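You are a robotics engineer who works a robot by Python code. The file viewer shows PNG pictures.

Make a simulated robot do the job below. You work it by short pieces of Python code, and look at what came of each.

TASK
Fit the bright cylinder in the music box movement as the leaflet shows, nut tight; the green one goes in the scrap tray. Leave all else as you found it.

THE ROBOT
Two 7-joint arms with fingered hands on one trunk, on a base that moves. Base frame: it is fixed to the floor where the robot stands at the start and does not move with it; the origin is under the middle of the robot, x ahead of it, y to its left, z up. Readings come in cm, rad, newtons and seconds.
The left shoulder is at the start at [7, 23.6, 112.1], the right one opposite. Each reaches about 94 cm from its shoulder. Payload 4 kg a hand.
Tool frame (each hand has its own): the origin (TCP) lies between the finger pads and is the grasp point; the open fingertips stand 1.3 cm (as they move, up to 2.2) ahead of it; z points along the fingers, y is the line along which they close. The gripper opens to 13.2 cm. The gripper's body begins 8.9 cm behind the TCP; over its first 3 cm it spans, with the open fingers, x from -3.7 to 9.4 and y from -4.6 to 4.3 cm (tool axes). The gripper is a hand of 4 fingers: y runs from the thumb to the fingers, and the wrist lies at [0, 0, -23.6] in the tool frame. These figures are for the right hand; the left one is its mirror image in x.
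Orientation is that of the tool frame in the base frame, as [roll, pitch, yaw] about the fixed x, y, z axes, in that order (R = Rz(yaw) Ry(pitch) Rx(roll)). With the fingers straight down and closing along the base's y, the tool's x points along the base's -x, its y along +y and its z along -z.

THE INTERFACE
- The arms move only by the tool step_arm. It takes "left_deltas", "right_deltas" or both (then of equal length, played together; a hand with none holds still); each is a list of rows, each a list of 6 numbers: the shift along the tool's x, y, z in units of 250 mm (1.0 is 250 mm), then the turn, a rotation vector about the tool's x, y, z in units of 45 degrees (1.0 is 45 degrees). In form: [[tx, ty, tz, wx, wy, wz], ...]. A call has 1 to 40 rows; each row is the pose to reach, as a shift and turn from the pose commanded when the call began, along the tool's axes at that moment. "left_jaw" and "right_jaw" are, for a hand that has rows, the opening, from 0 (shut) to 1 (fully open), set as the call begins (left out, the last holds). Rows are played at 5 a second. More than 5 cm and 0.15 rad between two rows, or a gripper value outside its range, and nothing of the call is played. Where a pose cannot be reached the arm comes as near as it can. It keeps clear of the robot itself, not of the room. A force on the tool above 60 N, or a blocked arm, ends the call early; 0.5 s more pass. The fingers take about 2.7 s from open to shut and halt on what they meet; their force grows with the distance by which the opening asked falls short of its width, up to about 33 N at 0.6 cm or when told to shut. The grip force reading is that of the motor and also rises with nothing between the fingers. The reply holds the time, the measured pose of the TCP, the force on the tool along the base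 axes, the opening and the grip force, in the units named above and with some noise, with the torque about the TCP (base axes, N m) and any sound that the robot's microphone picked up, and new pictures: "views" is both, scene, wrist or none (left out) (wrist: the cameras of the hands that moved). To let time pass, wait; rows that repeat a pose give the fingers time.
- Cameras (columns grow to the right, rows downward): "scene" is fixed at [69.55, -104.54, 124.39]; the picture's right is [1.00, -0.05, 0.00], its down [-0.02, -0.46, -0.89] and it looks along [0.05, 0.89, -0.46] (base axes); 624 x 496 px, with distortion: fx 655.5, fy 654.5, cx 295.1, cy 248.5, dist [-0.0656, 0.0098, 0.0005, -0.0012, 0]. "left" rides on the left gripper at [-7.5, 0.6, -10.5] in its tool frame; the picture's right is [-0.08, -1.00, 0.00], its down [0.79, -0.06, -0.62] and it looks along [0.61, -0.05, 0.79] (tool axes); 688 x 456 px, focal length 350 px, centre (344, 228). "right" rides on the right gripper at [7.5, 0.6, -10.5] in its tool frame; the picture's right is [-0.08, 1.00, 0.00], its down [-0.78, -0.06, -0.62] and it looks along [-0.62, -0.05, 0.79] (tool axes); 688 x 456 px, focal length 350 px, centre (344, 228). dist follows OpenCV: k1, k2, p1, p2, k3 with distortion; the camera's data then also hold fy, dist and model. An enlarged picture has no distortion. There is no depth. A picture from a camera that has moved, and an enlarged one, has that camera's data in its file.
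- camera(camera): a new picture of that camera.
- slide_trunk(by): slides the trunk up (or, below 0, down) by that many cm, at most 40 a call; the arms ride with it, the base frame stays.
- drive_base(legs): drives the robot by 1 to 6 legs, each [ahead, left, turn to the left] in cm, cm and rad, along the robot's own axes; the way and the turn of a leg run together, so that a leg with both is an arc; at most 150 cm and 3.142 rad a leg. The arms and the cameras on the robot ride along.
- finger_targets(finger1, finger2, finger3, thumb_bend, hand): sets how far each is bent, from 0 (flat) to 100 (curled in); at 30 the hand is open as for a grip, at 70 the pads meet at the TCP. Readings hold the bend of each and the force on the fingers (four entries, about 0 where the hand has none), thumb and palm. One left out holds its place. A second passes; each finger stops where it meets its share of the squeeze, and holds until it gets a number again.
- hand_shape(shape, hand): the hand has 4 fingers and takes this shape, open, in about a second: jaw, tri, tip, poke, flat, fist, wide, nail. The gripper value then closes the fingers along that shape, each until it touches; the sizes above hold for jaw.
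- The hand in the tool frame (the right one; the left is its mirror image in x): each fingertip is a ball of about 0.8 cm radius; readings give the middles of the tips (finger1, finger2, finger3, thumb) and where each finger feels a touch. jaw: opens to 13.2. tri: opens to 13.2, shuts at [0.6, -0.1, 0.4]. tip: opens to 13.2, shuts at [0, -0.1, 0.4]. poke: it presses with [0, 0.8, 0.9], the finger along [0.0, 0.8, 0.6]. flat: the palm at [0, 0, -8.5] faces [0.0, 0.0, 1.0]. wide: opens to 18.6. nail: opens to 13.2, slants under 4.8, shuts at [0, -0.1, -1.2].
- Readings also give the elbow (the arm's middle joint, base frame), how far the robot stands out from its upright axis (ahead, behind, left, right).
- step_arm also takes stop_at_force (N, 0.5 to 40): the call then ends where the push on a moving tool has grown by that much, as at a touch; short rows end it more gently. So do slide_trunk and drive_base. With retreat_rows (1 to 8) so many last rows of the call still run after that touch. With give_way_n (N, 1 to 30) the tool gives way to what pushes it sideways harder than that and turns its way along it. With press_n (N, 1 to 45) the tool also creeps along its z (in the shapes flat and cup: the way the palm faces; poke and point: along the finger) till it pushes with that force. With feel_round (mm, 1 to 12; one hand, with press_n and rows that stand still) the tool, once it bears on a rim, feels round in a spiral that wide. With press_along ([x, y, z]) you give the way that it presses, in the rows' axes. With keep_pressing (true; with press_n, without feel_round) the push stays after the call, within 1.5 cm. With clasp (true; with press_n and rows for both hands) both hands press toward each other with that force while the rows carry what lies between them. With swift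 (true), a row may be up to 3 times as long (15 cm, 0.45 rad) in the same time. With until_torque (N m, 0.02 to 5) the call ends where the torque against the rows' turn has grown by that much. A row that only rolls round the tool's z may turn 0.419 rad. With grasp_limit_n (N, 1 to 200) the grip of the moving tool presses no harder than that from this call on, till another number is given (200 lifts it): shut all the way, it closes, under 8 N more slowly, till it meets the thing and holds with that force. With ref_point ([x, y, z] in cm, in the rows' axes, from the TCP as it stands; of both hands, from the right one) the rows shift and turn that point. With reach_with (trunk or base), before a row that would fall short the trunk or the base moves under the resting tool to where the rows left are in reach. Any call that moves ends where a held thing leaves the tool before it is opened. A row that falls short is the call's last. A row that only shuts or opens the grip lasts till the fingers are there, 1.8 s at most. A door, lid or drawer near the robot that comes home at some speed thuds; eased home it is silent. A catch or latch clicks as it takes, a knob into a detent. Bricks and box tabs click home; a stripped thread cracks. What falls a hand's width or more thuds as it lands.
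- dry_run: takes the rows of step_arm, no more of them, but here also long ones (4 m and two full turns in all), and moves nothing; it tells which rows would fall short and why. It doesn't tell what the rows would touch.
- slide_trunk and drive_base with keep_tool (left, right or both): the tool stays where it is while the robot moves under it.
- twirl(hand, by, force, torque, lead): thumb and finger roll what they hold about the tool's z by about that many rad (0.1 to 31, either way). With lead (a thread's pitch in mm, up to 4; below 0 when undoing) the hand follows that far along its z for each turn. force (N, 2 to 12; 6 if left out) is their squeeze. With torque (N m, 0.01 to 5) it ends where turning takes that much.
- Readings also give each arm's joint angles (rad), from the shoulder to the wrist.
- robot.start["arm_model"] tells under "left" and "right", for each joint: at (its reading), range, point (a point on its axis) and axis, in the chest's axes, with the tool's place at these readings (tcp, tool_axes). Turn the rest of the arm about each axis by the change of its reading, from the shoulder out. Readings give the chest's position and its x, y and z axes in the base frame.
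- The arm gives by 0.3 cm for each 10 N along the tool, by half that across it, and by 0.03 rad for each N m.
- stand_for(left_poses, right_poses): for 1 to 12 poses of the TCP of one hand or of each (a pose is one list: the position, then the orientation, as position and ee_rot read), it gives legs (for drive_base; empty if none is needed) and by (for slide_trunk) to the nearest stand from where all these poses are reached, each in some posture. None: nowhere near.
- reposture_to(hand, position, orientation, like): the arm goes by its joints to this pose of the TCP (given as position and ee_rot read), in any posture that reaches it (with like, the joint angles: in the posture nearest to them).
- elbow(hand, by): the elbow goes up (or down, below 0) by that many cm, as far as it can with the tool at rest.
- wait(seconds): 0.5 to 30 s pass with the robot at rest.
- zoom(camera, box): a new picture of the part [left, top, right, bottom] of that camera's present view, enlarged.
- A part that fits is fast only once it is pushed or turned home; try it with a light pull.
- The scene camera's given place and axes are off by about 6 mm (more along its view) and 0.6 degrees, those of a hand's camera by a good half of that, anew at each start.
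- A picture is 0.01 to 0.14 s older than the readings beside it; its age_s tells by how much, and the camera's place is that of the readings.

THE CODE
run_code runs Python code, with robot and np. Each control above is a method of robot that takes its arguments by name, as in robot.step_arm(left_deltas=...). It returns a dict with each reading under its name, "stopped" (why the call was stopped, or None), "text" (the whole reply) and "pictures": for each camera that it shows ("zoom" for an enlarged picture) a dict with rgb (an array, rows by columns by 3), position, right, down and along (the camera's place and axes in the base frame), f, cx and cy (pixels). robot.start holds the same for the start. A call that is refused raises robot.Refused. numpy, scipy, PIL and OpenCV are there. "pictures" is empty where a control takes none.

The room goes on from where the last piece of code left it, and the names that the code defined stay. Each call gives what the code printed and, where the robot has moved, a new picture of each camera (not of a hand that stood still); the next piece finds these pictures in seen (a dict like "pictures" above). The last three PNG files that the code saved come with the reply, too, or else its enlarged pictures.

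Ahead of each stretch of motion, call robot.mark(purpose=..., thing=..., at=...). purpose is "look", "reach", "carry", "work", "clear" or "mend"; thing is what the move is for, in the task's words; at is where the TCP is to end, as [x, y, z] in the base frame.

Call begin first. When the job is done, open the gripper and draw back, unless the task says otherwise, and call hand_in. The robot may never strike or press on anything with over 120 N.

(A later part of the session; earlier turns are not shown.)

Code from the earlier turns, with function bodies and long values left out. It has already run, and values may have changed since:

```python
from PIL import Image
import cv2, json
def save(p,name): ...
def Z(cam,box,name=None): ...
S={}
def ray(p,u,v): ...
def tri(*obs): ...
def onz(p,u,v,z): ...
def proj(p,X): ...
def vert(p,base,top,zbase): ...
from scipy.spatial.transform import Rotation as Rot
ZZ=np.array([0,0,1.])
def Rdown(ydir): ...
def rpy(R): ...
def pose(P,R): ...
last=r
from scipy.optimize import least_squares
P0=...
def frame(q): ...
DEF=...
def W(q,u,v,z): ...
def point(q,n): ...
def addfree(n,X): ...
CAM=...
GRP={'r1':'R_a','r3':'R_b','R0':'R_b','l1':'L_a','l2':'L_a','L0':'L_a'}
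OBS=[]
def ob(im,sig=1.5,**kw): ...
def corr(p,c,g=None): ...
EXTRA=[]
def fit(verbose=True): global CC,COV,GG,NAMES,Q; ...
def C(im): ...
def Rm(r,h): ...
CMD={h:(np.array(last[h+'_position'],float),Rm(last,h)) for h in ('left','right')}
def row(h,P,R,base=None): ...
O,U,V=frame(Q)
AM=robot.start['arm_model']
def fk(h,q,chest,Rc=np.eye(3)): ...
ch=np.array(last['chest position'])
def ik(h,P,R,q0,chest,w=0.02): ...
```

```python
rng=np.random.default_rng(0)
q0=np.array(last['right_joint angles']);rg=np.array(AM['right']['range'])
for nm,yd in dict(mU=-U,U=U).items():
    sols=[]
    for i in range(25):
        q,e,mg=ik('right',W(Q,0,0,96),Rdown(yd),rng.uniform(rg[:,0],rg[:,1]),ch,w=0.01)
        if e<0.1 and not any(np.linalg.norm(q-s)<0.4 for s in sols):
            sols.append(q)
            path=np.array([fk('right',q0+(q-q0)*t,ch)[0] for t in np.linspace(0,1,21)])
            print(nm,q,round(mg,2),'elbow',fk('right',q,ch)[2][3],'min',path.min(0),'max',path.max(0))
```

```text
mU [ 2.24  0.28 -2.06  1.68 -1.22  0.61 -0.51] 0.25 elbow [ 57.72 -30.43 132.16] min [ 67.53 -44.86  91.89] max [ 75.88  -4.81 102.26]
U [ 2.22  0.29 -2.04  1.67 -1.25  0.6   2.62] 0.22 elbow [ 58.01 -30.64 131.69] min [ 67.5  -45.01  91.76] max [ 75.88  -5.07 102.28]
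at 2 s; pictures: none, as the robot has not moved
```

```python
qh,e,mg=ik('right',W(Q,0,0,95),Rdown(-U),np.array([2.24,0.28,-2.06,1.68,-1.22,0.61,-0.51]),ch,w=0.01);print(qh,e,mg)
for t in np.linspace(0,1,17):
    p,R,pts=fk('right',q0+(qh-q0)*t,ch)
    print(round(t,2),p,'z',R[:,2],'y',R[:,1],'cam',p+R@[7.5,.6,-10.5],'wrist',pts[5],'elb',pts[3])
q=qh
for P in (W(Q,0,0,86.6),W(Q,0,0,92),W(Q,8,0,92),W(Q,8,0,79),W(Q,0,-12,95),W(Q,-3,-18,95),W(Q,-5,-24,95)):
    q,e,mg=ik('right',P,Rdown(-U),q,ch);print('  R',P,q,round(e,2),round(mg,2),fk('right',q,ch)[2][3])
```

```text
[ 2.27  0.26 -2.13  1.7  -1.13  0.62 -0.47] 1.619437318815906e-05 0.33218869113867333
0.0 [ 70.53 -32.99 100.67] z [ 0.01 -0.   -1.  ] y [-0.  1. -0.] cam [ 62.97 -32.39 111.13] wrist [ 70.4  -32.98 124.3 ] elb [ 42.77 -43.82 137.42]
0.06 [ 69.81 -38.48 102.07] z [ 0.08  0.09 -0.99] y [0.07 0.99 0.1 ] cam [ 61.53 -38.21 111.98] wrist [ 67.85 -40.59 125.52] elb [ 37.94 -47.86 135.78]
0.12 [ 68.69 -42.39 101.88] z [ 0.15  0.19 -0.97] y [0.11 0.97 0.21] cam [ 59.76 -42.79 111.22] wrist [ 65.04 -46.96 124.78] elb [ 33.91 -51.36 132.75]
0.19 [ 67.82 -44.44 100.39] z [ 0.21  0.31 -0.93] y [0.1  0.94 0.33] cam [ 58.35 -45.84 109.06] wrist [ 62.76 -51.7  122.3 ] elb [ 31.07 -54.22 128.65]
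0.25 [ 67.64 -44.5   98.1 ] z [ 0.26  0.43 -0.87] y [0.06 0.89 0.45] cam [ 57.76 -47.19 105.98] wrist [ 61.62 -54.55 118.62] elb [ 29.69 -56.36 123.92]
0.31 [ 68.29 -42.63  95.66] z [ 0.27  0.54 -0.8 ] y [-0.03  0.83  0.56] cam [ 58.21 -46.83 102.56] wrist [ 61.89 -55.41 114.48] elb [ 29.9  -57.74 119.04]
0.38 [ 69.59 -39.03  93.59] z [ 0.26  0.65 -0.72] y [-0.14  0.76  0.63] cam [ 59.64 -44.89  99.38] wrist [ 63.54 -54.28 110.59] elb [ 31.64 -58.33 114.54]
0.44 [ 71.17 -34.06  92.27] z [ 0.21  0.73 -0.65] y [-0.28  0.68  0.68] cam [ 61.77 -41.62  96.89] wrist [ 66.22 -51.36 107.59] elb [ 34.73 -58.13 110.87]
0.5 [ 72.58 -28.21  91.78] z [ 0.13  0.79 -0.59] y [-0.42  0.59  0.69] cam [ 64.2  -37.37  95.33] wrist [ 69.42 -46.93 105.84] elb [ 38.81 -57.16 108.41]
0.56 [ 73.47 -22.01  91.95] z [ 0.04  0.82 -0.57] y [-0.57  0.49  0.66] cam [ 66.56 -32.58  94.69] wrist [ 72.55 -41.4  105.43] elb [ 43.47 -55.46 107.4 ]
0.62 [ 73.65 -16.05  92.46] z [-0.06  0.81 -0.58] y [-0.7   0.38  0.6 ] cam [ 68.57 -27.7   94.82] wrist [ 75.12 -35.22 106.21] elb [ 48.22 -53.1  107.96]
0.69 [ 73.23 -10.87  92.93] z [-0.15  0.76 -0.63] y [-0.82  0.26  0.51] cam [ 70.17 -23.16  95.48] wrist [ 76.83 -28.86 107.82] elb [ 52.59 -50.15 110.01]
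0.75 [72.54 -6.91 93.12] z [-0.21  0.67 -0.71] y [-0.9   0.14  0.41] cam [ 71.45 -19.34  96.48] wrist [ 77.61 -22.79 109.88] elb [ 56.15 -46.72 113.37]
0.81 [72.08 -4.53 93.  ] z [-0.23  0.54 -0.81] y [-0.96  0.02  0.29] cam [ 72.64 -16.52  97.77] wrist [ 77.61 -17.39 112.04] elb [ 58.57 -42.88 117.72]
0.88 [72.33 -3.88 92.88] z [-0.2   0.39 -0.9 ] y [-0.98 -0.09  0.18] cam [ 73.97 -14.86  99.47] wrist [ 77.12 -12.97 114.16] elb [ 59.62 -38.74 122.7 ]
0.94 [73.6  -4.96 93.3 ] z [-0.12  0.2  -0.97] y [-0.98 -0.19  0.08] cam [ 75.59 -14.39 101.91] wrist [ 76.47  -9.69 116.27] elb [ 59.21 -34.4  127.86]
1.0 [75.88 -7.61 95.  ] z [-0.  0. -1.] y [-0.96 -0.28 -0.  ] cam [ 77.42 -14.97 105.5 ] wrist [ 75.87  -7.6  118.63] elb [ 57.37 -29.94 132.8 ]
  R [75.88 -7.61 86.6 ] [ 2.08  0.28 -2.12  1.72 -1.11  0.43 -0.45] 0.0 0.36 [ 60.62 -30.51 127.39]
  R [75.88 -7.61 92.  ] [ 2.2   0.27 -2.12  1.71 -1.13  0.55 -0.46] 0.0 0.34 [ 58.61 -30.25 130.95]
  R [83.56 -5.35 92.  ] [ 2.12  0.08 -2.2   1.31 -1.15  0.68 -0.66] 0.0 0.32 [ 60.69 -23.85 128.75]
  R [83.56 -5.35 79.  ] [ 1.84  0.11 -2.13  1.28 -1.13  0.4  -0.67] 0.0 0.34 [ 64.1  -24.76 119.64]
  R [ 79.26 -19.12  95.  ] [ 2.28  0.45 -2.24  1.65 -1.21  0.6  -0.77] 0.0 0.26 [ 55.93 -36.48 131.57]
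  R [ 78.08 -25.72  95.  ] [ 2.32  0.59 -2.3   1.7  -1.24  0.57 -0.88] 0.0 0.22 [ 53.45 -41.05 131.13]
  R [ 77.85 -32.04  95.  ] [ 2.35  0.7  -2.36  1.67 -1.29  0.55 -1.04] 0.0 0.17 [ 51.5  -44.19 130.27]
at 2 s; pictures: none, as the robot has not moved
```

```python
RD=Rdown(-U)
Ph=W(Q,0,0,99)
qh,e,mg=ik('right',Ph,RD,qh,ch,w=0.01)
robot.mark(purpose='reach',thing='nut',at=Ph.tolist())
r=robot.reposture_to(hand='right',position=Ph.tolist(),orientation=rpy(RD),like=qh.tolist())
print(r['text']);last=r
CMD['right']=(Ph,RD)
```

```text
time_s: 8.7
left_position: [69.94, 11.35, 97.91]
left_ee_rot: [3.142, -0.004, 3.14]
left_ft_force: [0.5, 0.5, 0.0]
left_moment: [0.03, 0.01, -0.01]
left_grip_width: 13.18
left_grasp_force: 0.1
left_shape: jaw
left_bend: [30.0, 30.0, 30.0, 30.0]
left_finger forces: [0.0, 0.0, 0.0, 0.0, 0.1, 0.1]
left_fingertips: [[-2.27, 7.43, 0.5], [0.06, 7.39, 0.55], [2.26, 7.41, 0.41], [-0.03, -7.62, 0.43]]
left_joint angles: [2.175, 0.49, -1.794, 1.913, -1.463, 0.52, -1.751]
left_elbow: [56.43, 37.29, 129.47]
right_position: [75.93, -7.54, 99.03]
right_ee_rot: [3.141, 0.0, -1.283]
right_ft_force: [0.0, 0.6, 0.6]
right_moment: [-0.04, -0.03, 0.02]
right_grip_width: 13.19
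right_grasp_force: 0.1
right_shape: jaw
right_bend: [30.0, 30.0, 30.0, 30.0]
right_finger forces: [0.0, 0.0, 0.0, 0.0, 0.1, 0.0]
right_fingertips: [[2.31, 7.47, 0.52], [-0.01, 7.41, 0.47], [-2.23, 7.45, 0.45], [-0.02, -7.5, 0.41]]
right_joint angles: [2.34, 0.253, -2.117, 1.658, -1.187, 0.705, -0.52]
right_elbow: [55.33, -29.87, 134.73]
trunk travel left (down, up): [-60.0, 34.0]
robot x, y, heading: [22.21, 0.22, -0.001]
stands out: [61.8, 28.8, 44.1, 37.1]
chest position: [23.1, 0.05, 112.07]
chest axes: [[1.0, 0.0014, -0.0037], [-0.0014, 1.0, -0.0003], [0.0037, 0.0003, 1.0]]
at 9 s; pictures: scene, right
```

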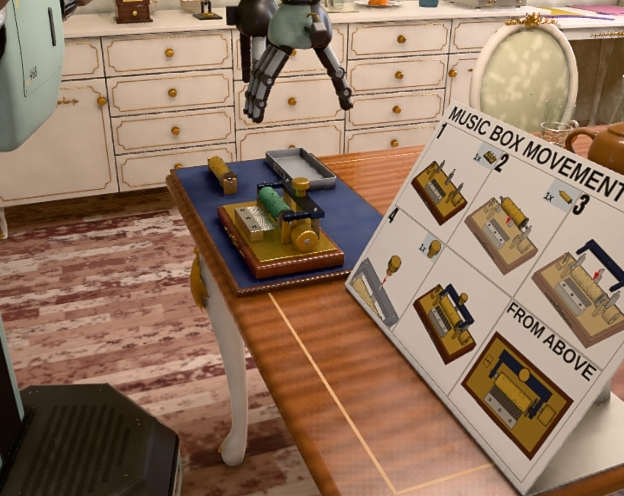

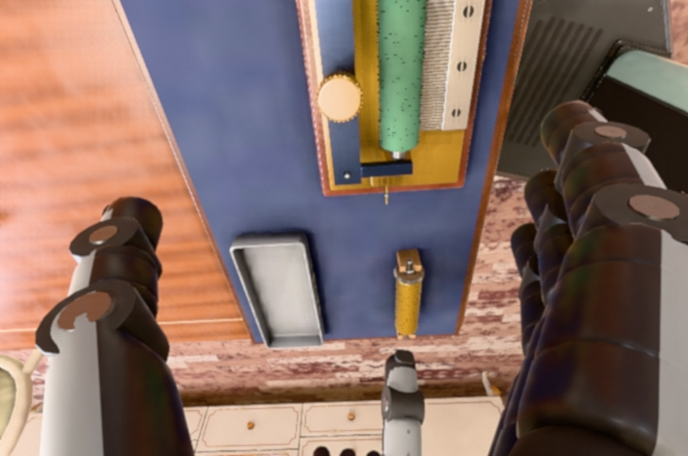

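```python
S['R1']=seen['right']
S['r4']=Z('right',[280,0,510,210],'z1.png')
S['r5']=Z('right',[215,215,475,360],'z2.png')
S['r6']=Z('right',[290,55,410,135],'z3.png')
```

```text
at 9 s; pictures: z1.png, z2.png, z3.png
```

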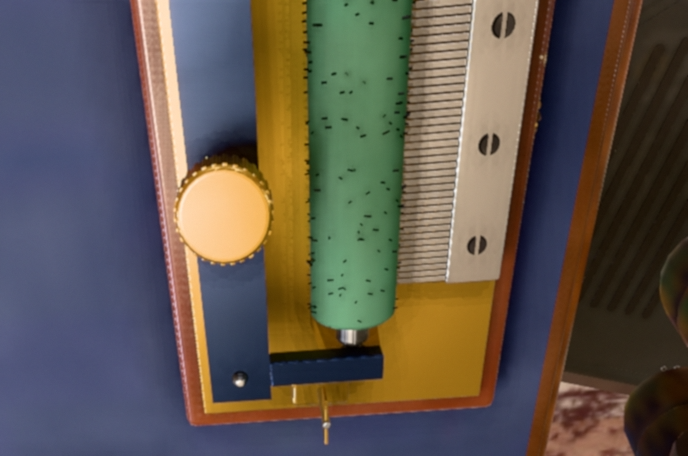

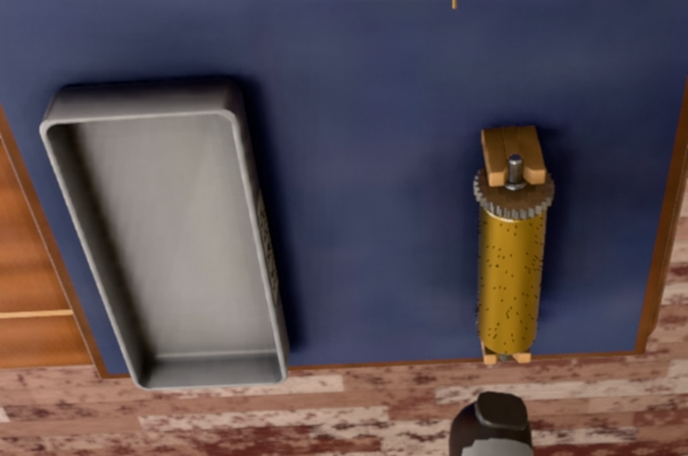

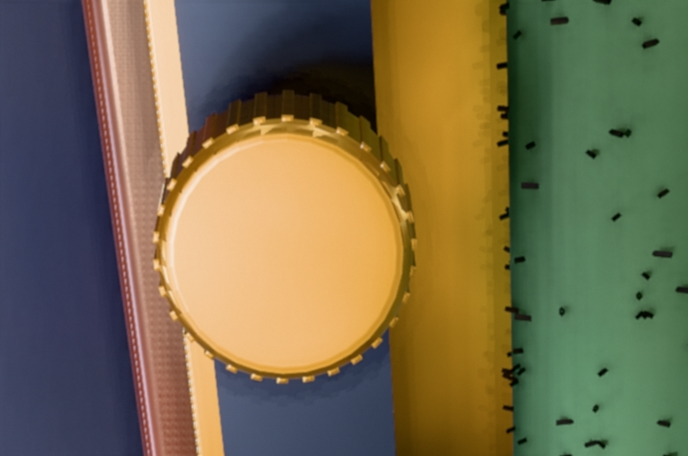

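```python
for k in ('R1','r4','r5','r6'): CAM[k]='right';GRP[k]='R_c'
ob('r4',1.5,s1=(503,24),s2=(488,144),s3=(477,244),dL=(240,381),bBL=(213,401),bFL=(271,399),cFL=(499,279),cBL=(446,281),fly=(326,425),pBL=(204,413),pFL=(481,397))
ob('r6',3,nut=(285,254))
ob('r5',2,yR=(515,160),m2=(635,351))
fit()
O,U,V=frame(Q)
def loc(X): d=np.array(X)-frame(Q)[0];return np.array([d@frame(Q)[1],d@frame(Q)[2],d[2]])
c=C('r6');print('nut edges',loc(onz(c,154,250,Q['zn']-.1)),loc(onz(c,417,250,Q['zn']-.1)))
c=C('r4');print('green edges',[loc(onz(c,*uv,Q['zc'])) for uv in [(309,20),(411,20),(310,300),(398,300)]])
print('arm',[loc(onz(c,*uv,Q['zt'])) for uv in [(271,386),(382,379),(271,366),(383,361)]])
c=C('r5');print('tray',[loc(onz(c,*uv,79.0)) for uv in [(40,124),(236,112),(288,382),(136,388)]])
print('tray base',[loc(onz(c,*uv,76.9)) for uv in [(58,88),(238,78)]])
```

```text
cost 21.6 ox=76.07(0.11) oy=-7.65(0.10) th=16.31(0.21) zb=79.55(0.29) uf=-10.32(0.07) ub=1.83(0.04) vr=-11.11(0.09) vl=10.89(0.09) us=-8.81(0.06) vs=-0.07(0.05) ds=3.40(0.03) zs=81.60(0.28) vd=6.54(0.06) zd=84.67(0.28) wb=1.11(0.02) lb=7.55(0.06) zt=84.24(0.28) tb=0.84(0.05) zn=86.76(0.28) uc=-4.23(0.05) zc=83.01(0.29) var=-7.24(0.17) val=7.11(0.08) ufl=-3.23(0.04) vfl=9.36(0.08) zfl=83.52(0.28) uba=-2.80(0.07) vba=-10.65(0.12) zba=81.38(0.29) ucf=-9.79(0.06) ucb=-7.87(0.05) vcr=-4.86(0.07) vcl=4.64(0.06) zcb=81.50(0.28) m1_x=66.46(0.11) m1_y=-24.36(0.17) m1_z=77.12(0.31) yR_x=64.11(0.13) yR_y=10.93(0.19) yR_z=79.33(0.32) m2_x=51.72(0.24) m2_y=25.83(0.36) m2_z=76.88(0.39)
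scene [ 0.12  0.11 -0.13] [0.2  0.27 0.13]
right [0.11 0.05 0.88] [ 0.31 -0.19  0.11]
left [ 0.02  0.13 -0.36] [ 0.06  0.05 -0.15]
bad [('l1', 'bBL', [4.3, 2.8]), ('l1', 'bFL', [-4.3, -0.8])]
nut edges [ 1.42 -0.11 86.66] [-1.44  0.1  86.66]
green edges [array([-2.77, -4.19, 83.01]), array([-5.71, -3.97, 83.01]), array([-2.68,  4.35, 83.01]), array([-5.82,  4.59, 83.01])]
arm [array([-1.12,  7.05, 84.24]), array([-5.17,  7.06, 84.24]), array([-1.16,  6.23, 84.24]), array([-5.18,  6.33, 84.24])]
tray [array([13.97, 17.95, 79.  ]), array([ 5.55, 17.9 , 79.  ]), array([ 5.52, 37.4 , 79.  ]), array([13.98, 37.36, 79.  ])]
tray base [array([13.65, 17.7 , 76.9 ]), array([ 5.63, 17.73, 76.9 ])]
at 9 s; pictures: none, as the robot has not moved
```

```python
def tips(r,h): return np.array(r[h+'_position'])+np.array(r[h+'_fingertips'])@Rm(r,h).T
def overlay(im,pts=(),balls=(),name='o.png',lines=(),cam=None):
    c=cam or C(im);img=np.ascontiguousarray(S[im]['rgb']).astype(np.uint8).copy()
    for X in pts:
        u=proj(c,X);cv2.drawMarker(img,tuple(int(round(x)) for x in u),(255,0,0),cv2.MARKER_CROSS,9,1)
    for X,rad in balls:
        u=proj(c,X);d=(X-c['position'])@c['along'];cv2.circle(img,tuple(int(round(x*8)) for x in u),int(8*rad*c['f']/d),(0,255,0),1,cv2.LINE_AA,3)
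    for L in lines:
        cv2.polylines(img,[np.array([proj(c,X)*8 for X in L]).round().astype(np.int32)],False,(0,255,255),1,cv2.LINE_AA,3)
    Image.fromarray(img).save(name)
def shot(im,cam,box,grp=None):
    S[im]=Z(cam,box) if box is not None else robot.camera(camera=cam)['pictures'][cam]
    CAM[im]=cam
    if grp: GRP[im]=grp
shot('h1','scene',[235,40,365,135])
overlay('h1',balls=[(X,.8) for X in np.r_[tips(last,'right'),tips(last,'left')]],name='z1.png')
shot('h2','right',[490,80,688,300],'R_c')
overlay('h2',balls=[(X,.8) for X in tips(last,'right')],name='z2.png')
shot('h3','right',[290,330,470,456],'R_c')
overlay('h3',balls=[(X,.8) for X in tips(last,'left')],name='z3.png')
```

```text
at 9 s; pictures: z1.png, z2.png, z3.png
```

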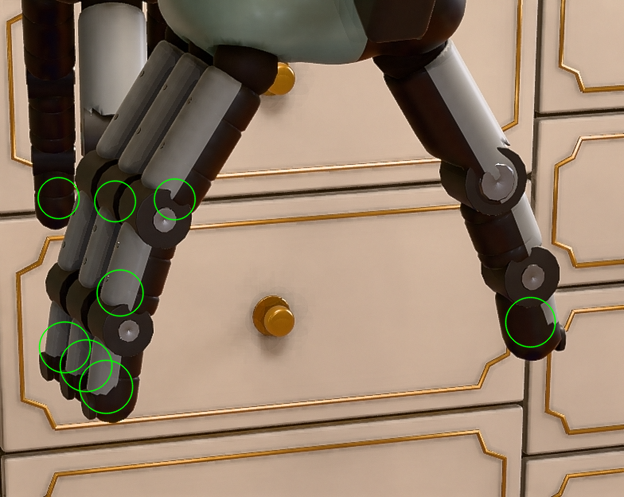

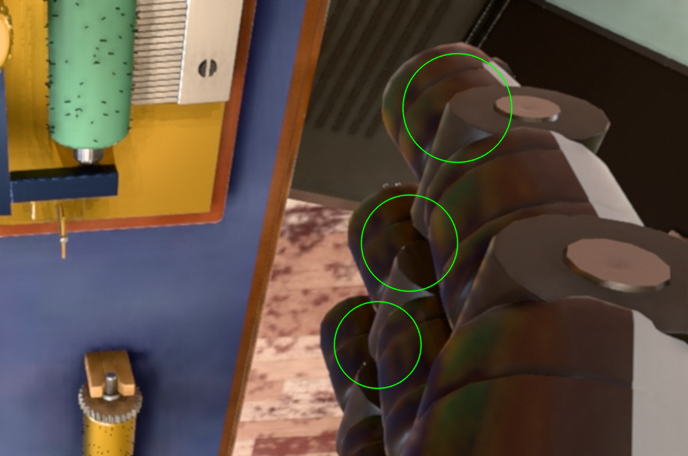

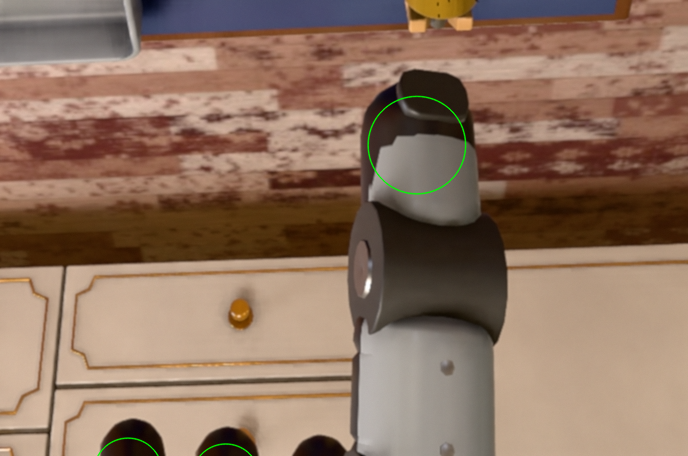

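```python
P0['dtip']=0.1;P0['dtipy']=0.0
TIPOBS=[]
def tipob(im,r,h,i,uv,sig): 
    R=Rm(r,h);TIPOBS.append((im,tips(r,h)[i],R[:,2],R[:,1]*(1 if i==3 else -1),np.array(uv,float),sig))
tipob('h1',last,'right',3,(529,333),3);tipob('h1',last,'right',0,(107,394),3)
tipob('h2',last,'right',0,(444,103),5);tipob('h2',last,'right',1,(402,237),5);tipob('h2',last,'right',2,(369,345),5)
EXTRA[:]=[lambda q,cs:np.concatenate([(proj(cs[im],X+q['dtip']*z+q['dtipy']*y)-uv)/s for im,X,z,y,uv,s in TIPOBS]),lambda q,cs:np.array([(q['dtip']-.05)/.12,q['dtipy']/.1])]
shot('h4','right',[20,170,218,330],'R_c')
fit()
overlay('h4',balls=[(X,.9) for X in tips(last,'right')],name='z1.png')
overlay('h2',balls=[(X,.9) for X in tips(last,'right')],name='z2.png')
overlay('h1',balls=[(X,.9) for X in np.r_[tips(last,'right'),tips(last,'left')]],name='z3.png')
```

```text
cost 23.5 ox=76.07(0.06) oy=-7.69(0.08) th=16.33(0.19) zb=79.74(0.17) uf=-10.31(0.06) ub=1.83(0.04) vr=-11.08(0.08) vl=10.89(0.08) us=-8.80(0.05) vs=-0.06(0.04) ds=3.40(0.03) zs=81.78(0.16) vd=6.54(0.05) zd=84.86(0.15) wb=1.11(0.02) lb=7.55(0.05) zt=84.43(0.15) tb=0.84(0.05) zn=86.95(0.15) uc=-4.22(0.05) zc=83.19(0.17) var=-7.23(0.16) val=7.11(0.08) ufl=-3.22(0.04) vfl=9.36(0.07) zfl=83.71(0.16) uba=-2.79(0.07) vba=-10.62(0.11) zba=81.56(0.18) ucf=-9.78(0.06) ucb=-7.86(0.05) vcr=-4.85(0.06) vcl=4.65(0.05) zcb=81.68(0.16) m1_x=66.47(0.10) m1_y=-24.37(0.16) m1_z=77.28(0.20) yR_x=64.13(0.11) yR_y=10.87(0.16) yR_z=79.52(0.19) m2_x=51.75(0.23) m2_y=25.75(0.33) m2_z=77.09(0.28) dtip=0.08(0.11) dtipy=0.03(0.06)
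scene [ 0.06  0.02 -0.23] [0.24 0.31 0.06]
right [0.12 0.1  0.76] [ 0.24 -0.2   0.1 ]
left [ 0.08  0.22 -0.47] [ 0.05  0.05 -0.16]
bad [('l1', 'bBL', [4.6, 2.9]), ('l1', 'bFL', [-4.0, -0.6])]
at 9 s; pictures: z1.png, z2.png, z3.png
```

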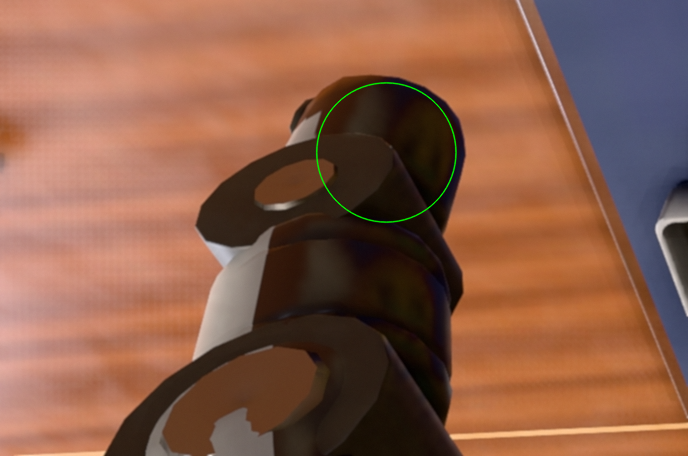

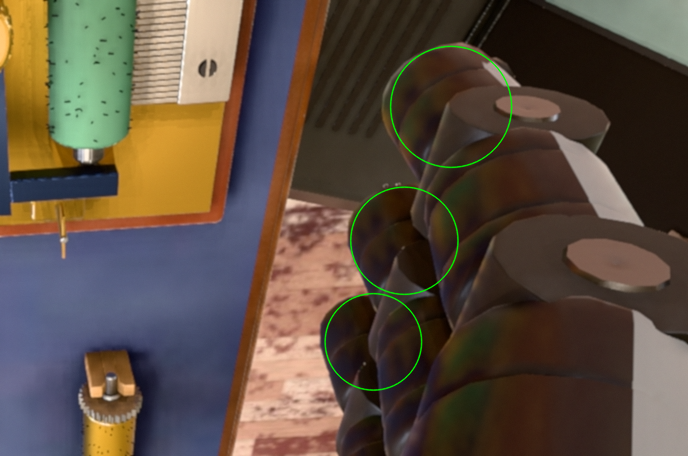

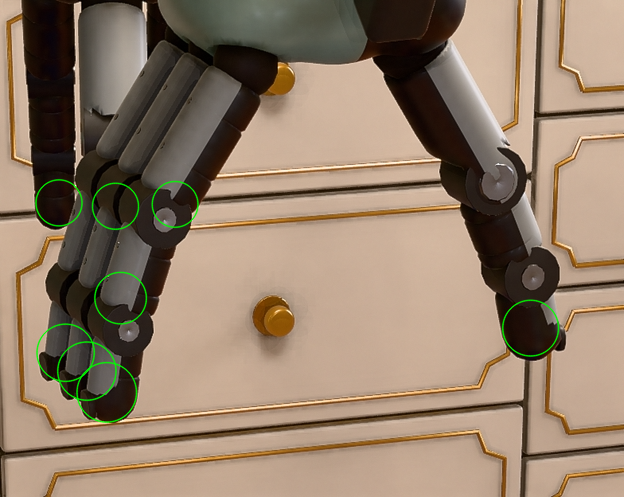

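```python
from scipy.spatial.transform import Slerp
from scipy.interpolate import make_interp_spline
def path(start,wps,n=None,v=3.0,w=0.13,blend=2.5):
    # poses along waypoints, corners rounded, eased in and out
    Ps=[start[0]]+[np.array(p,float) for p,_ in wps];Rs=[start[1]]+[R for _,R in wps]
    seg=[max(np.linalg.norm(b-a),Rot.from_matrix(Ra.T@Rb).magnitude()*v/w,1e-4) for a,b,Ra,Rb in zip(Ps,Ps[1:],Rs,Rs[1:])]
    cum=np.r_[0,np.cumsum(seg)];Lt=cum[-1];sl=Slerp(cum,Rot.from_matrix(Rs));Ps=np.array(Ps)
    if n is None: n=max(3,int(np.ceil(Lt/v*1.5)))
    def at(s):
        b=min(blend,s,Lt-s);ss=np.linspace(s-b,s+b,9).clip(0,Lt)
        return np.array([np.interp(ss,cum,Ps[:,k]).mean() for k in range(3)]),sl(ss).mean().as_matrix()
    t=np.arange(1,n+1)/n
    return [at(min(Lt,Lt*(3*x*x-2*x**3))) for x in t]
def brief(r,hs=('left','right')):
    print('t',r['time_s'],'stopped:',r['stopped'])
    for h in hs:
        print(h,'pos',r[h+'_position'],'loc',loc(r[h+'_position']),'rot',r[h+'_ee_rot'],'F',r[h+'_ft_force'],'M',r[h+'_moment'],'w',r[h+'_grip_width'],'g',r[h+'_grasp_force'],'ff',r[h+'_finger forces'])
        print('   tips',r[h+'_fingertips'],'q',r[h+'_joint angles'])
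    for l in r['text'].split('\n'):
        if not any(l.startswith(s) for s in ('time_s','left_position','right_position','left_ee','right_ee','left_ft_force:','right_ft_force:','left_moment:','right_moment:','left_gr','right_gr','left_shape','right_shape','left_bend','right_bend','left_finger','right_finger','left_joint','right_joint','left_elbow','right_elbow','trunk travel','robot x','stands out','chest')): print('  >',l)
def play(poses,dry=False,**kw):
    global last
    args={h+'_deltas':[row(h,P,R) for P,R in ps] for h,ps in poses.items()}
    if dry: print(robot.dry_run(**args)['text']);return
    r=robot.step_arm(**args,**kw);last=r
    for h,ps in poses.items():
        CMD[h]=ps[-1] if not r['stopped'] and 'press_n' not in kw else (np.array(r[h+'_position'],float),Rm(r,h))
    brief(r,list(poses));return r
O,U,V=frame(Q);RD=Rdown(-U)
robot.mark(purpose='reach',thing='nut',at=W(Q,0,0,86.9).tolist())
r=robot.hand_shape(shape='tip',hand='right');brief(r,['right'])
r=play({'right':path(CMD['right'],[(W(Q,0,0,90.0),RD)],n=9)},right_jaw=4.2/13.2)
```

```text
t 9.6 stopped: None
right pos [75.94, -7.54, 99.02] loc [-0.08  0.18 99.02] rot [3.141, 0.0, -1.283] F [-0.7, 1.2, -0.2] M [-0.02, 0.05, 0.01] w 13.2 g 0.0 ff [0.0, 0.0, 0.1, 0.1, 0.1, 0.0]
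   tips [[2.33, 9.85, -0.83], [-0.01, 7.41, 0.47], [-2.32, 9.86, -0.9], [0.0, -7.57, 0.44]] q [2.34, 0.253, -2.119, 1.658, -1.187, 0.705, -0.52]
t 11.9 stopped: None
right pos [75.95, -7.57, 89.9] loc [-0.08  0.15 89.9 ] rot [3.141, 0.0, -1.283] F [-0.2, -0.3, 0.0] M [-0.02, 0.0, -0.01] w 4.21 g 0.0 ff [0.1, 0.0, 0.0, 0.0, 0.0, 0.0]
   tips [[2.3, 10.06, -1.14], [0.04, 2.55, 0.51], [-2.35, 10.07, -1.04], [-0.02, -3.32, 0.36]] q [2.187, 0.265, -2.154, 1.726, -1.082, 0.522, -0.443]
  > right joints allow a turn about the tool's z of: [3.491, -2.793]
at 12 s; pictures: scene, right
```

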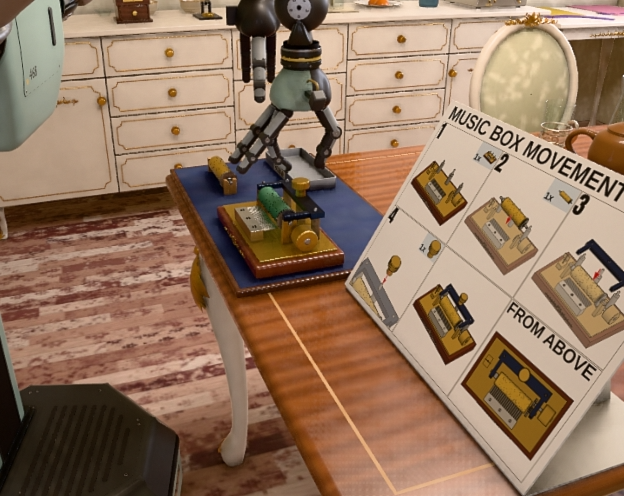

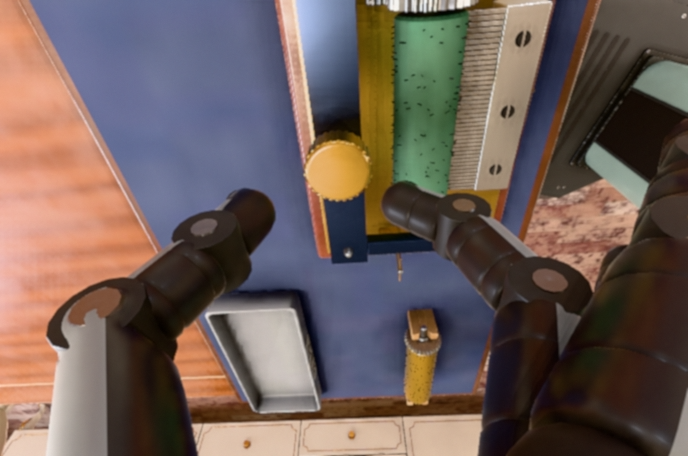

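```python
S['R2']=seen['right'];CAM['R2']='right';GRP['R2']='R_d'
shot('r7','right',[215,110,445,290],'R_d');save(S['r7'],'z1.png')
shot('r8','right',[340,0,600,205],'R_d');save(S['r8'],'z2.png')
shot('s2','scene',[245,135,349,218]);save(S['s2'],'z3.png')
rA=last
```

```text
at 12 s; pictures: z1.png, z2.png, z3.png
```

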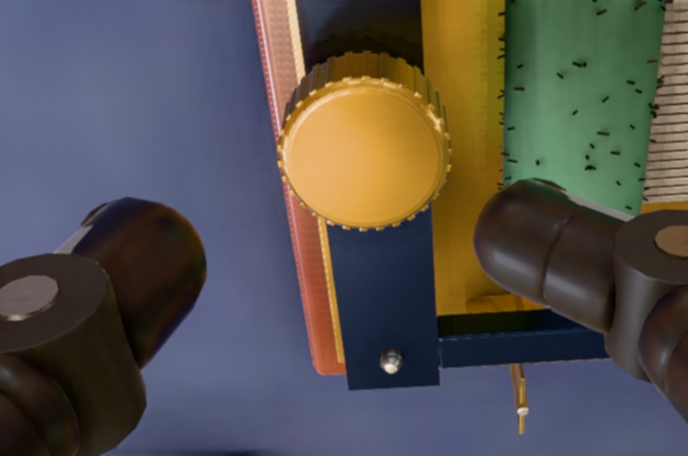

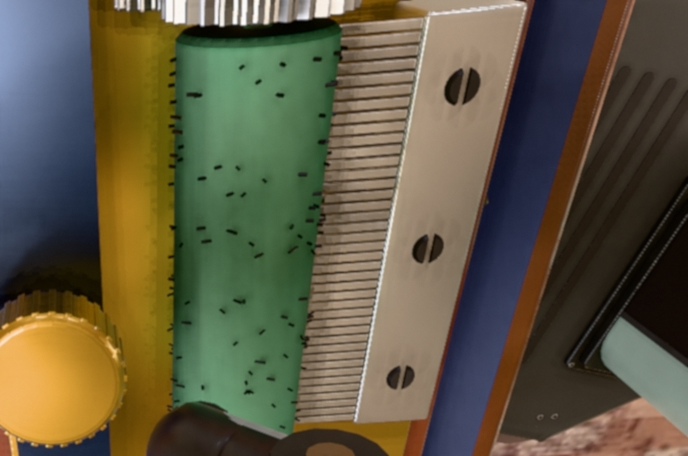

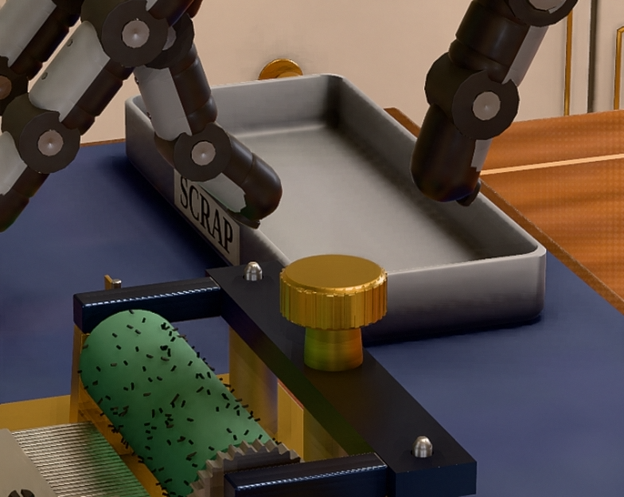

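```python
ob('r7',2,dL=(391,367),bBL=(349,390),bFL=(439,385),fly=(522,411),nut=(365,159))
ob('r8',1.5,s1=(462,86),s2=(428,248),s3=(400,377),cFR=(526,5),cBR=(427,13),cFL=(428,419),cBL=(356,422))
ob('s2',2,dL=(253,262),dR=(423,437),nut=(333,273),bBR=(476,463),fly=(116,281))
tipob('s2',rA,'right',3,(444,171),4);tipob('s2',rA,'right',1,(253,193),4)
fit()
overlay('r7',balls=[(X,.85) for X in tips(rA,'right')],pts=[W(Q,0,0,Q['zn'])],lines=[[W(Q,1.42*np.cos(a),1.42*np.sin(a),z) for a in np.linspace(0,6.3,40)] for z in (Q['zn']-.1,Q['zn']-1.15)],name='z1.png')
overlay('s2',balls=[(X,.85) for X in tips(rA,'right')],pts=[W(Q,0,0,Q['zn'])],lines=[[W(Q,1.42*np.cos(a),1.42*np.sin(a),z) for a in np.linspace(0,6.3,40)] for z in (Q['zn']-.1,Q['zn']-1.15)],name='z2.png')
print(GG['R_d'],GG['R_c'],loc(rA['right_position']))
```

```text
cost 35.4 ox=76.04(0.05) oy=-7.62(0.07) th=16.40(0.18) zb=79.69(0.15) uf=-10.30(0.06) ub=1.84(0.04) vr=-11.04(0.08) vl=10.89(0.07) us=-8.79(0.04) vs=-0.05(0.04) ds=3.39(0.02) zs=81.74(0.14) vd=6.54(0.05) zd=84.83(0.13) wb=1.10(0.02) lb=7.55(0.05) zt=84.40(0.13) tb=0.83(0.05) zn=86.91(0.14) uc=-4.21(0.05) zc=83.15(0.16) var=-7.20(0.16) val=7.11(0.07) ufl=-3.20(0.03) vfl=9.36(0.06) zfl=83.66(0.14) uba=-2.78(0.07) vba=-10.57(0.10) zba=81.50(0.16) ucf=-9.76(0.05) ucb=-7.84(0.04) vcr=-4.79(0.05) vcl=4.68(0.05) zcb=81.65(0.14) m1_x=66.45(0.09) m1_y=-24.26(0.16) m1_z=77.24(0.19) yR_x=64.10(0.10) yR_y=10.94(0.14) yR_z=79.49(0.17) m2_x=51.72(0.22) m2_y=25.83(0.30) m2_z=77.06(0.26) dtip=0.07(0.11) dtipy=0.08(0.05)
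scene [ 0.05 -0.05 -0.14] [0.2  0.29 0.07]
right [0.22 0.03 0.82] [ 0.24 -0.17  0.07]
left [ 0.04  0.22 -0.41] [ 0.07  0.01 -0.19]
bad [('l1', 'bBL', [4.4, 3.7]), ('l1', 'bFL', [-4.0, -0.8])]
[-0.04 -0.09 -0.02 -0.    0.    0.  ] [ 0.03  0.08 -0.    0.   -0.   -0.  ] [-0.07  0.07 89.9 ]
at 12 s; pictures: z1.png, z2.png
```

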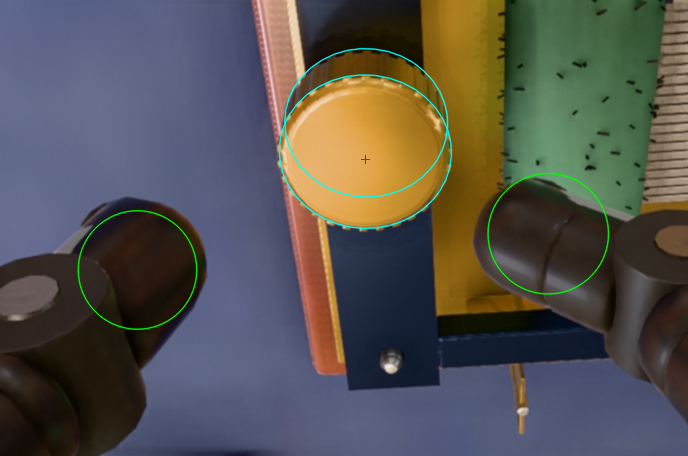

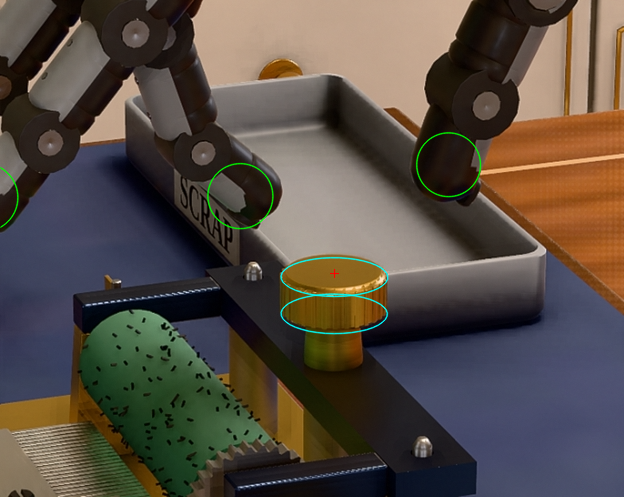

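```python
O,U,V=frame(Q)
def rel(h,target,r=None):
    # commanded point that brings the measured TCP to target
    r=r or last
    return CMD[h][0]+np.array(target)-np.array(r[h+'_position'])
Pn=rel('right',W(Q,-0.15,0.02,86.78))
r=play({'right':path(CMD['right'],[(Pn,CMD['right'][1])],n=5)},stop_at_force=5)
if not r['stopped']:
    robot.mark(purpose='work',thing='nut',at=W(Q,-0.15,0,86.9).tolist())
    r=robot.twirl(hand='right',by=-6.3,force=8,lead=-1.0);last=r;brief(r,['right'])
    shot('t1','scene',[245,135,349,218]);overlay('t1',lines=[[W(Q,1.42*np.cos(a),1.42*np.sin(a),z) for a in np.linspace(0,6.3,40)] for z in (Q['zn']-.1,)],name='z1.png')
    shot('t2','right',[230,140,460,320]);save(S['t2'],'z2.png')
```

```text
t 13.7 stopped: None
right pos [75.96, -7.71, 86.87] loc [-0.1  -0.07 86.87] rot [3.141, 0.0, -1.283] F [-0.9, 0.9, -0.4] M [-0.02, 0.0, -0.03] w 4.3 g 0.1 ff [0.0, 0.0, 0.0, 0.0, 0.1, 0.0]
   tips [[2.3, 10.27, -1.31], [0.03, 2.87, 0.45], [-2.26, 10.2, -1.31], [0.04, -3.07, 0.31]] q [2.129, 0.265, -2.169, 1.731, -1.056, 0.459, -0.433]
  > right joints allow a turn about the tool's z of: [3.491, -2.793]
t 50.4 stopped: None
right pos [75.92, -7.51, 87.02] loc [-0.08  0.14 87.02] rot [3.134, -0.005, -1.264] F [0.4, 0.5, -0.5] M [0.05, 0.0, 0.0] w 3.31 g 0.0 ff [0.0, 0.0, 0.0, 0.1, 0.0, 0.0]
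   tips [[2.31, 10.2, -1.16], [0.04, 2.54, 0.53], [-2.3, 10.3, -1.22], [-0.03, -2.74, 0.46]] q [1.97, 0.323, -1.939, 1.681, -1.302, 0.351, -0.543]
  > left_mean force: [0.09, -0.13, -0.03]
  > right_mean force: [-0.24, -0.12, -0.1]
  > fingers rolled: -6.301
  > strokes: 4
at 50 s; pictures: scene, right, z1.png, z2.png
```

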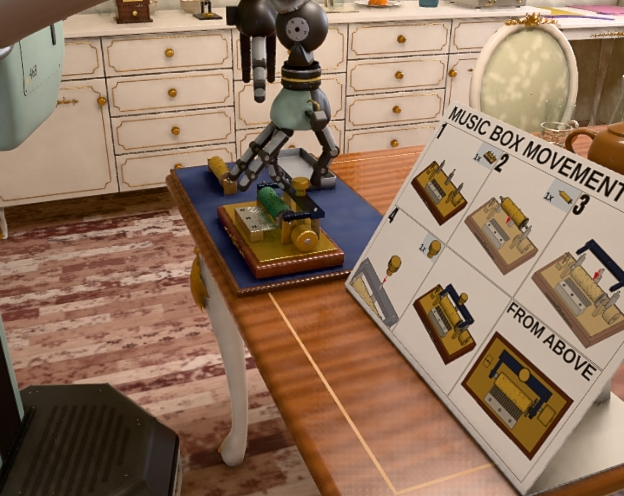

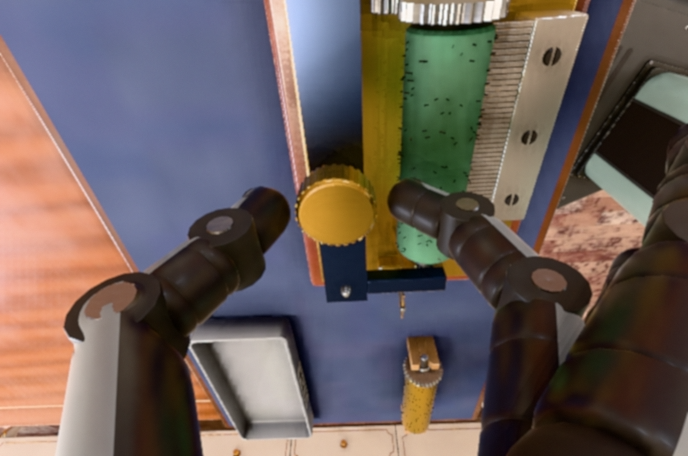

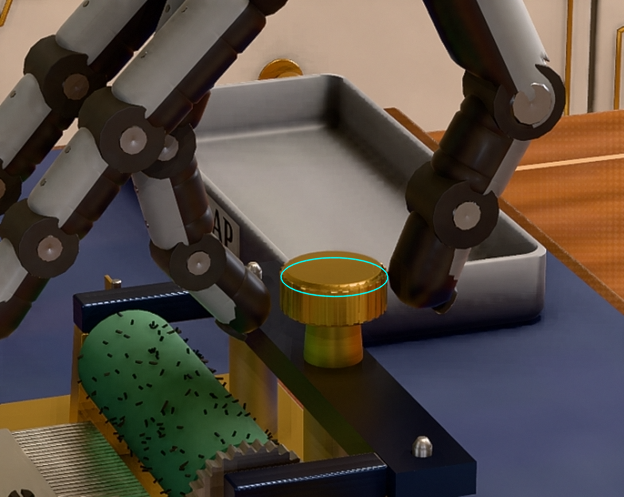

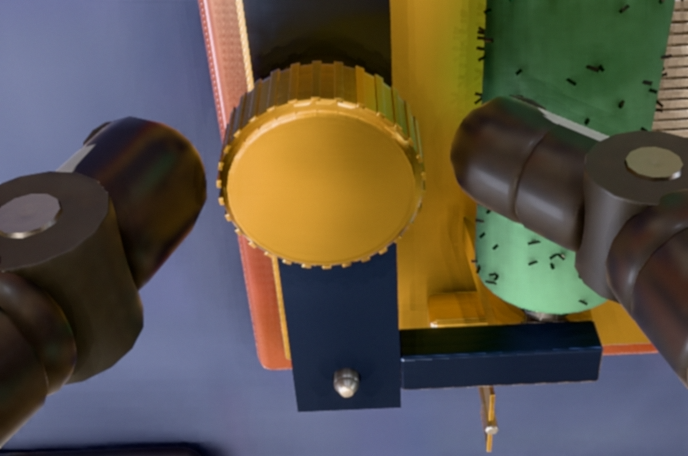

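```python
def shift(a,b,box,m=25):
    l,t,r_,b_=box;A=cv2.cvtColor(np.asarray(S[a]['rgb']).astype(np.uint8),cv2.COLOR_RGB2GRAY).astype(np.float32);B=cv2.cvtColor(np.asarray(S[b]['rgb']).astype(np.uint8),cv2.COLOR_RGB2GRAY).astype(np.float32)
    l0,t0=max(0,l-m),max(0,t-m)
    res=cv2.matchTemplate(B[t0:b_+m,l0:r_+m],A[t:b_,l:r_],cv2.TM_CCOEFF_NORMED);_,mx,_,(x,y)=cv2.minMaxLoc(res)
    f=lambda a,b,c:0.5*(a-c)/(a-2*b+c)
    dx=f(*res[y,x-1:x+2]) if 0<x<res.shape[1]-1 else 0;dy=f(*res[y-1:y+2,x]) if 0<y<res.shape[0]-1 else 0
    return round(float(x+dx+l0-l),2),round(float(y+dy+t0-t),2),round(mx,2)
print('nut',shift('s2','t1',(295,245,375,335)),'dowel',shift('s2','t1',(395,420,470,470)))
r=robot.twirl(hand='right',by=-31,force=6,lead=-1.0);last=r;brief(r,['right'])
shot('t3','scene',[245,135,349,218]);save(S['t3'],'z1.png')
shot('t4','right',[230,140,460,320]);save(S['t4'],'z2.png')
print('nut',shift('s2','t3',(295,245,375,335),40),'dowel',shift('s2','t3',(395,420,470,470)))
```

```text
nut (2.71, -3.66, 0.94) dowel (0.05, 0.02, 0.98)
t 113.5 stopped: None
right pos [76.08, -7.54, 87.3] loc [ 0.06  0.06 87.3 ] rot [-3.141, 0.02, 1.194] F [0.0, -0.6, -0.2] M [0.01, 0.03, 0.0] w 3.42 g 0.0 ff [0.0, 0.0, 0.0, 0.0, 0.1, 0.0]
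   tips [[2.31, 10.2, -1.16], [-0.04, 2.48, 0.52], [-2.37, 9.93, -0.95], [0.03, -2.61, 0.33]] q [2.035, 0.288, -2.033, 1.682, -1.22, 0.407, -2.974]
  > left_mean force: [0.03, -0.01, 0.11]
  > right_mean force: [-0.37, -0.08, -0.3]
  > fingers rolled: -15.01
  > strokes: 6
nut (1.05, -12.07, 0.91) dowel (0.15, -0.05, 0.96)
at 114 s; pictures: scene, right, z1.png, z2.png
```

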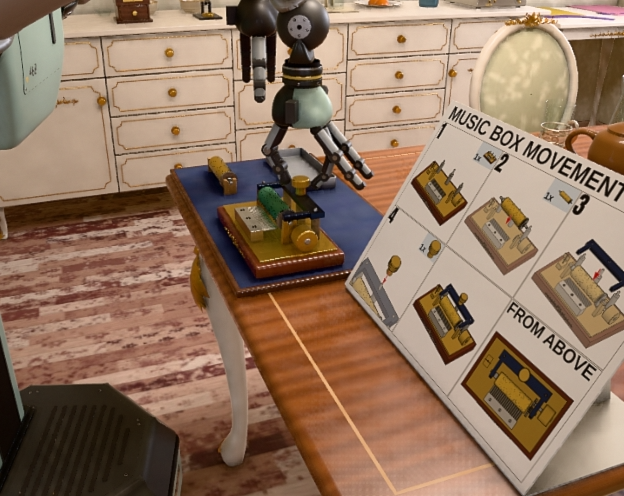

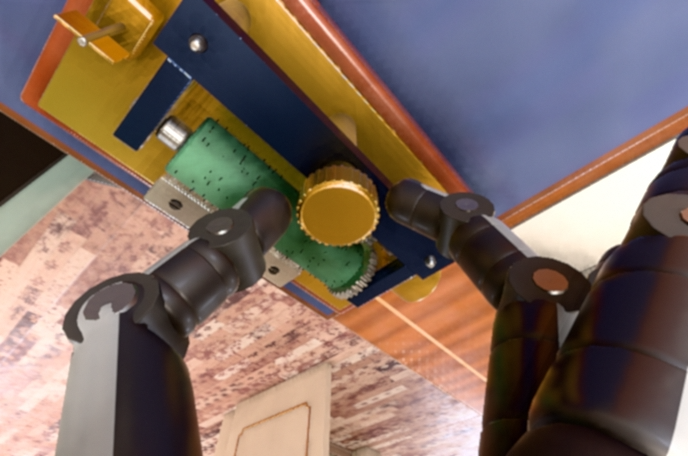

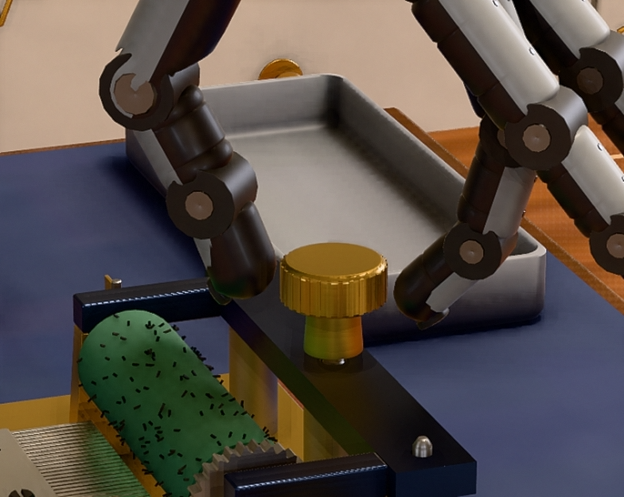

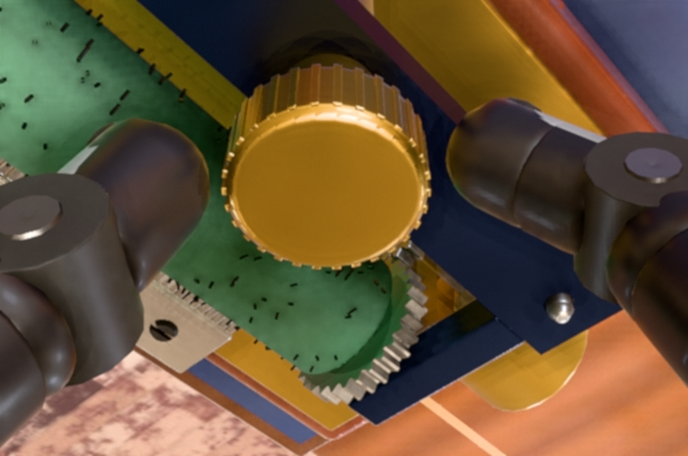

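```python
print(last['text']);print([k for k in last.keys()])
rB=last
S['R3']=seen['right'];CAM['R3']='right';GRP['R3']='R_e'
shot('r9','right',[20,0,300,200],'R_e');save(S['r9'],'z1.png')
shot('t5','scene',[280,170,324,205]);save(S['t5'],'z2.png')
```

```text
time_s: 113.5
left_position: [69.95, 11.35, 97.94]
left_ee_rot: [3.142, -0.004, 3.14]
left_ft_force: [-1.1, -0.4, 0.4]
left_mean force: [0.03, -0.01, 0.11]
left_moment: [-0.01, -0.05, 0.0]
left_grip_width: 13.18
left_grasp_force: 0.1
left_shape: jaw
left_bend: [30.0, 30.0, 30.0, 30.0]
left_finger forces: [0.0, 0.0, 0.1, 0.0, 0.0, 0.1]
left_fingertips: [[-2.27, 7.43, 0.5], [0.06, 7.39, 0.55], [2.26, 7.41, 0.41], [-0.03, -7.62, 0.43]]
left_joint angles: [2.169, 0.492, -1.796, 1.916, -1.457, 0.513, -1.747]
left_elbow: [56.35, 36.98, 129.97]
right_position: [76.08, -7.54, 87.3]
right_ee_rot: [-3.141, 0.02, 1.194]
right_ft_force: [0.0, -0.6, -0.2]
right_mean force: [-0.37, -0.08, -0.3]
right_moment: [0.01, 0.03, 0.0]
right_grip_width: 3.42
right_grasp_force: 0.0
right_shape: tip
right_bend: [1.0, 60.0, 3.0, 59.0]
right_finger forces: [0.0, 0.0, 0.0, 0.0, 0.1, 0.0]
right_fingertips: [[2.31, 10.2, -1.16], [-0.04, 2.48, 0.52], [-2.37, 9.93, -0.95], [0.03, -2.61, 0.33]]
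right_joint angles: [2.035, 0.288, -2.033, 1.682, -1.22, 0.407, -2.974]
right_elbow: [60.68, -30.66, 126.43]
trunk travel left (down, up): [-60.3, 33.7]
robot x, y, heading: [22.21, 0.22, -0.001]
stands out: [65.1, 28.8, 44.2, 38.1]
chest position: [23.07, 0.14, 112.43]
chest axes: [[1.0, 0.0014, -0.0038], [-0.0014, 1.0, -0.0003], [0.0038, 0.0003, 1.0]]
fingers rolled: -15.01
strokes: 6
['stopped', 'text', 'time_s', 'left_position', 'left_ee_rot', 'left_ft_force', 'left_mean force', 'left_moment', 'left_grip_width', 'left_grasp_force', 'left_shape', 'left_bend', 'left_finger forces', 'left_fingertips', 'left_joint angles', 'left_elbow', 'right_position', 'right_ee_rot', 'right_ft_force', 'right_mean force', 'right_moment', 'right_grip_width', 'right_grasp_force', 'right_shape', 'right_bend', 'right_finger forces', 'right_fingertips', 'right_joint angles', 'right_elbow', 'trunk travel left (down, up)', 'robot x, y, heading', 'stands out', 'chest position', 'chest axes', 'fingers rolled', 'strokes', 'pictures']
at 114 s; pictures: z1.png, z2.png
```

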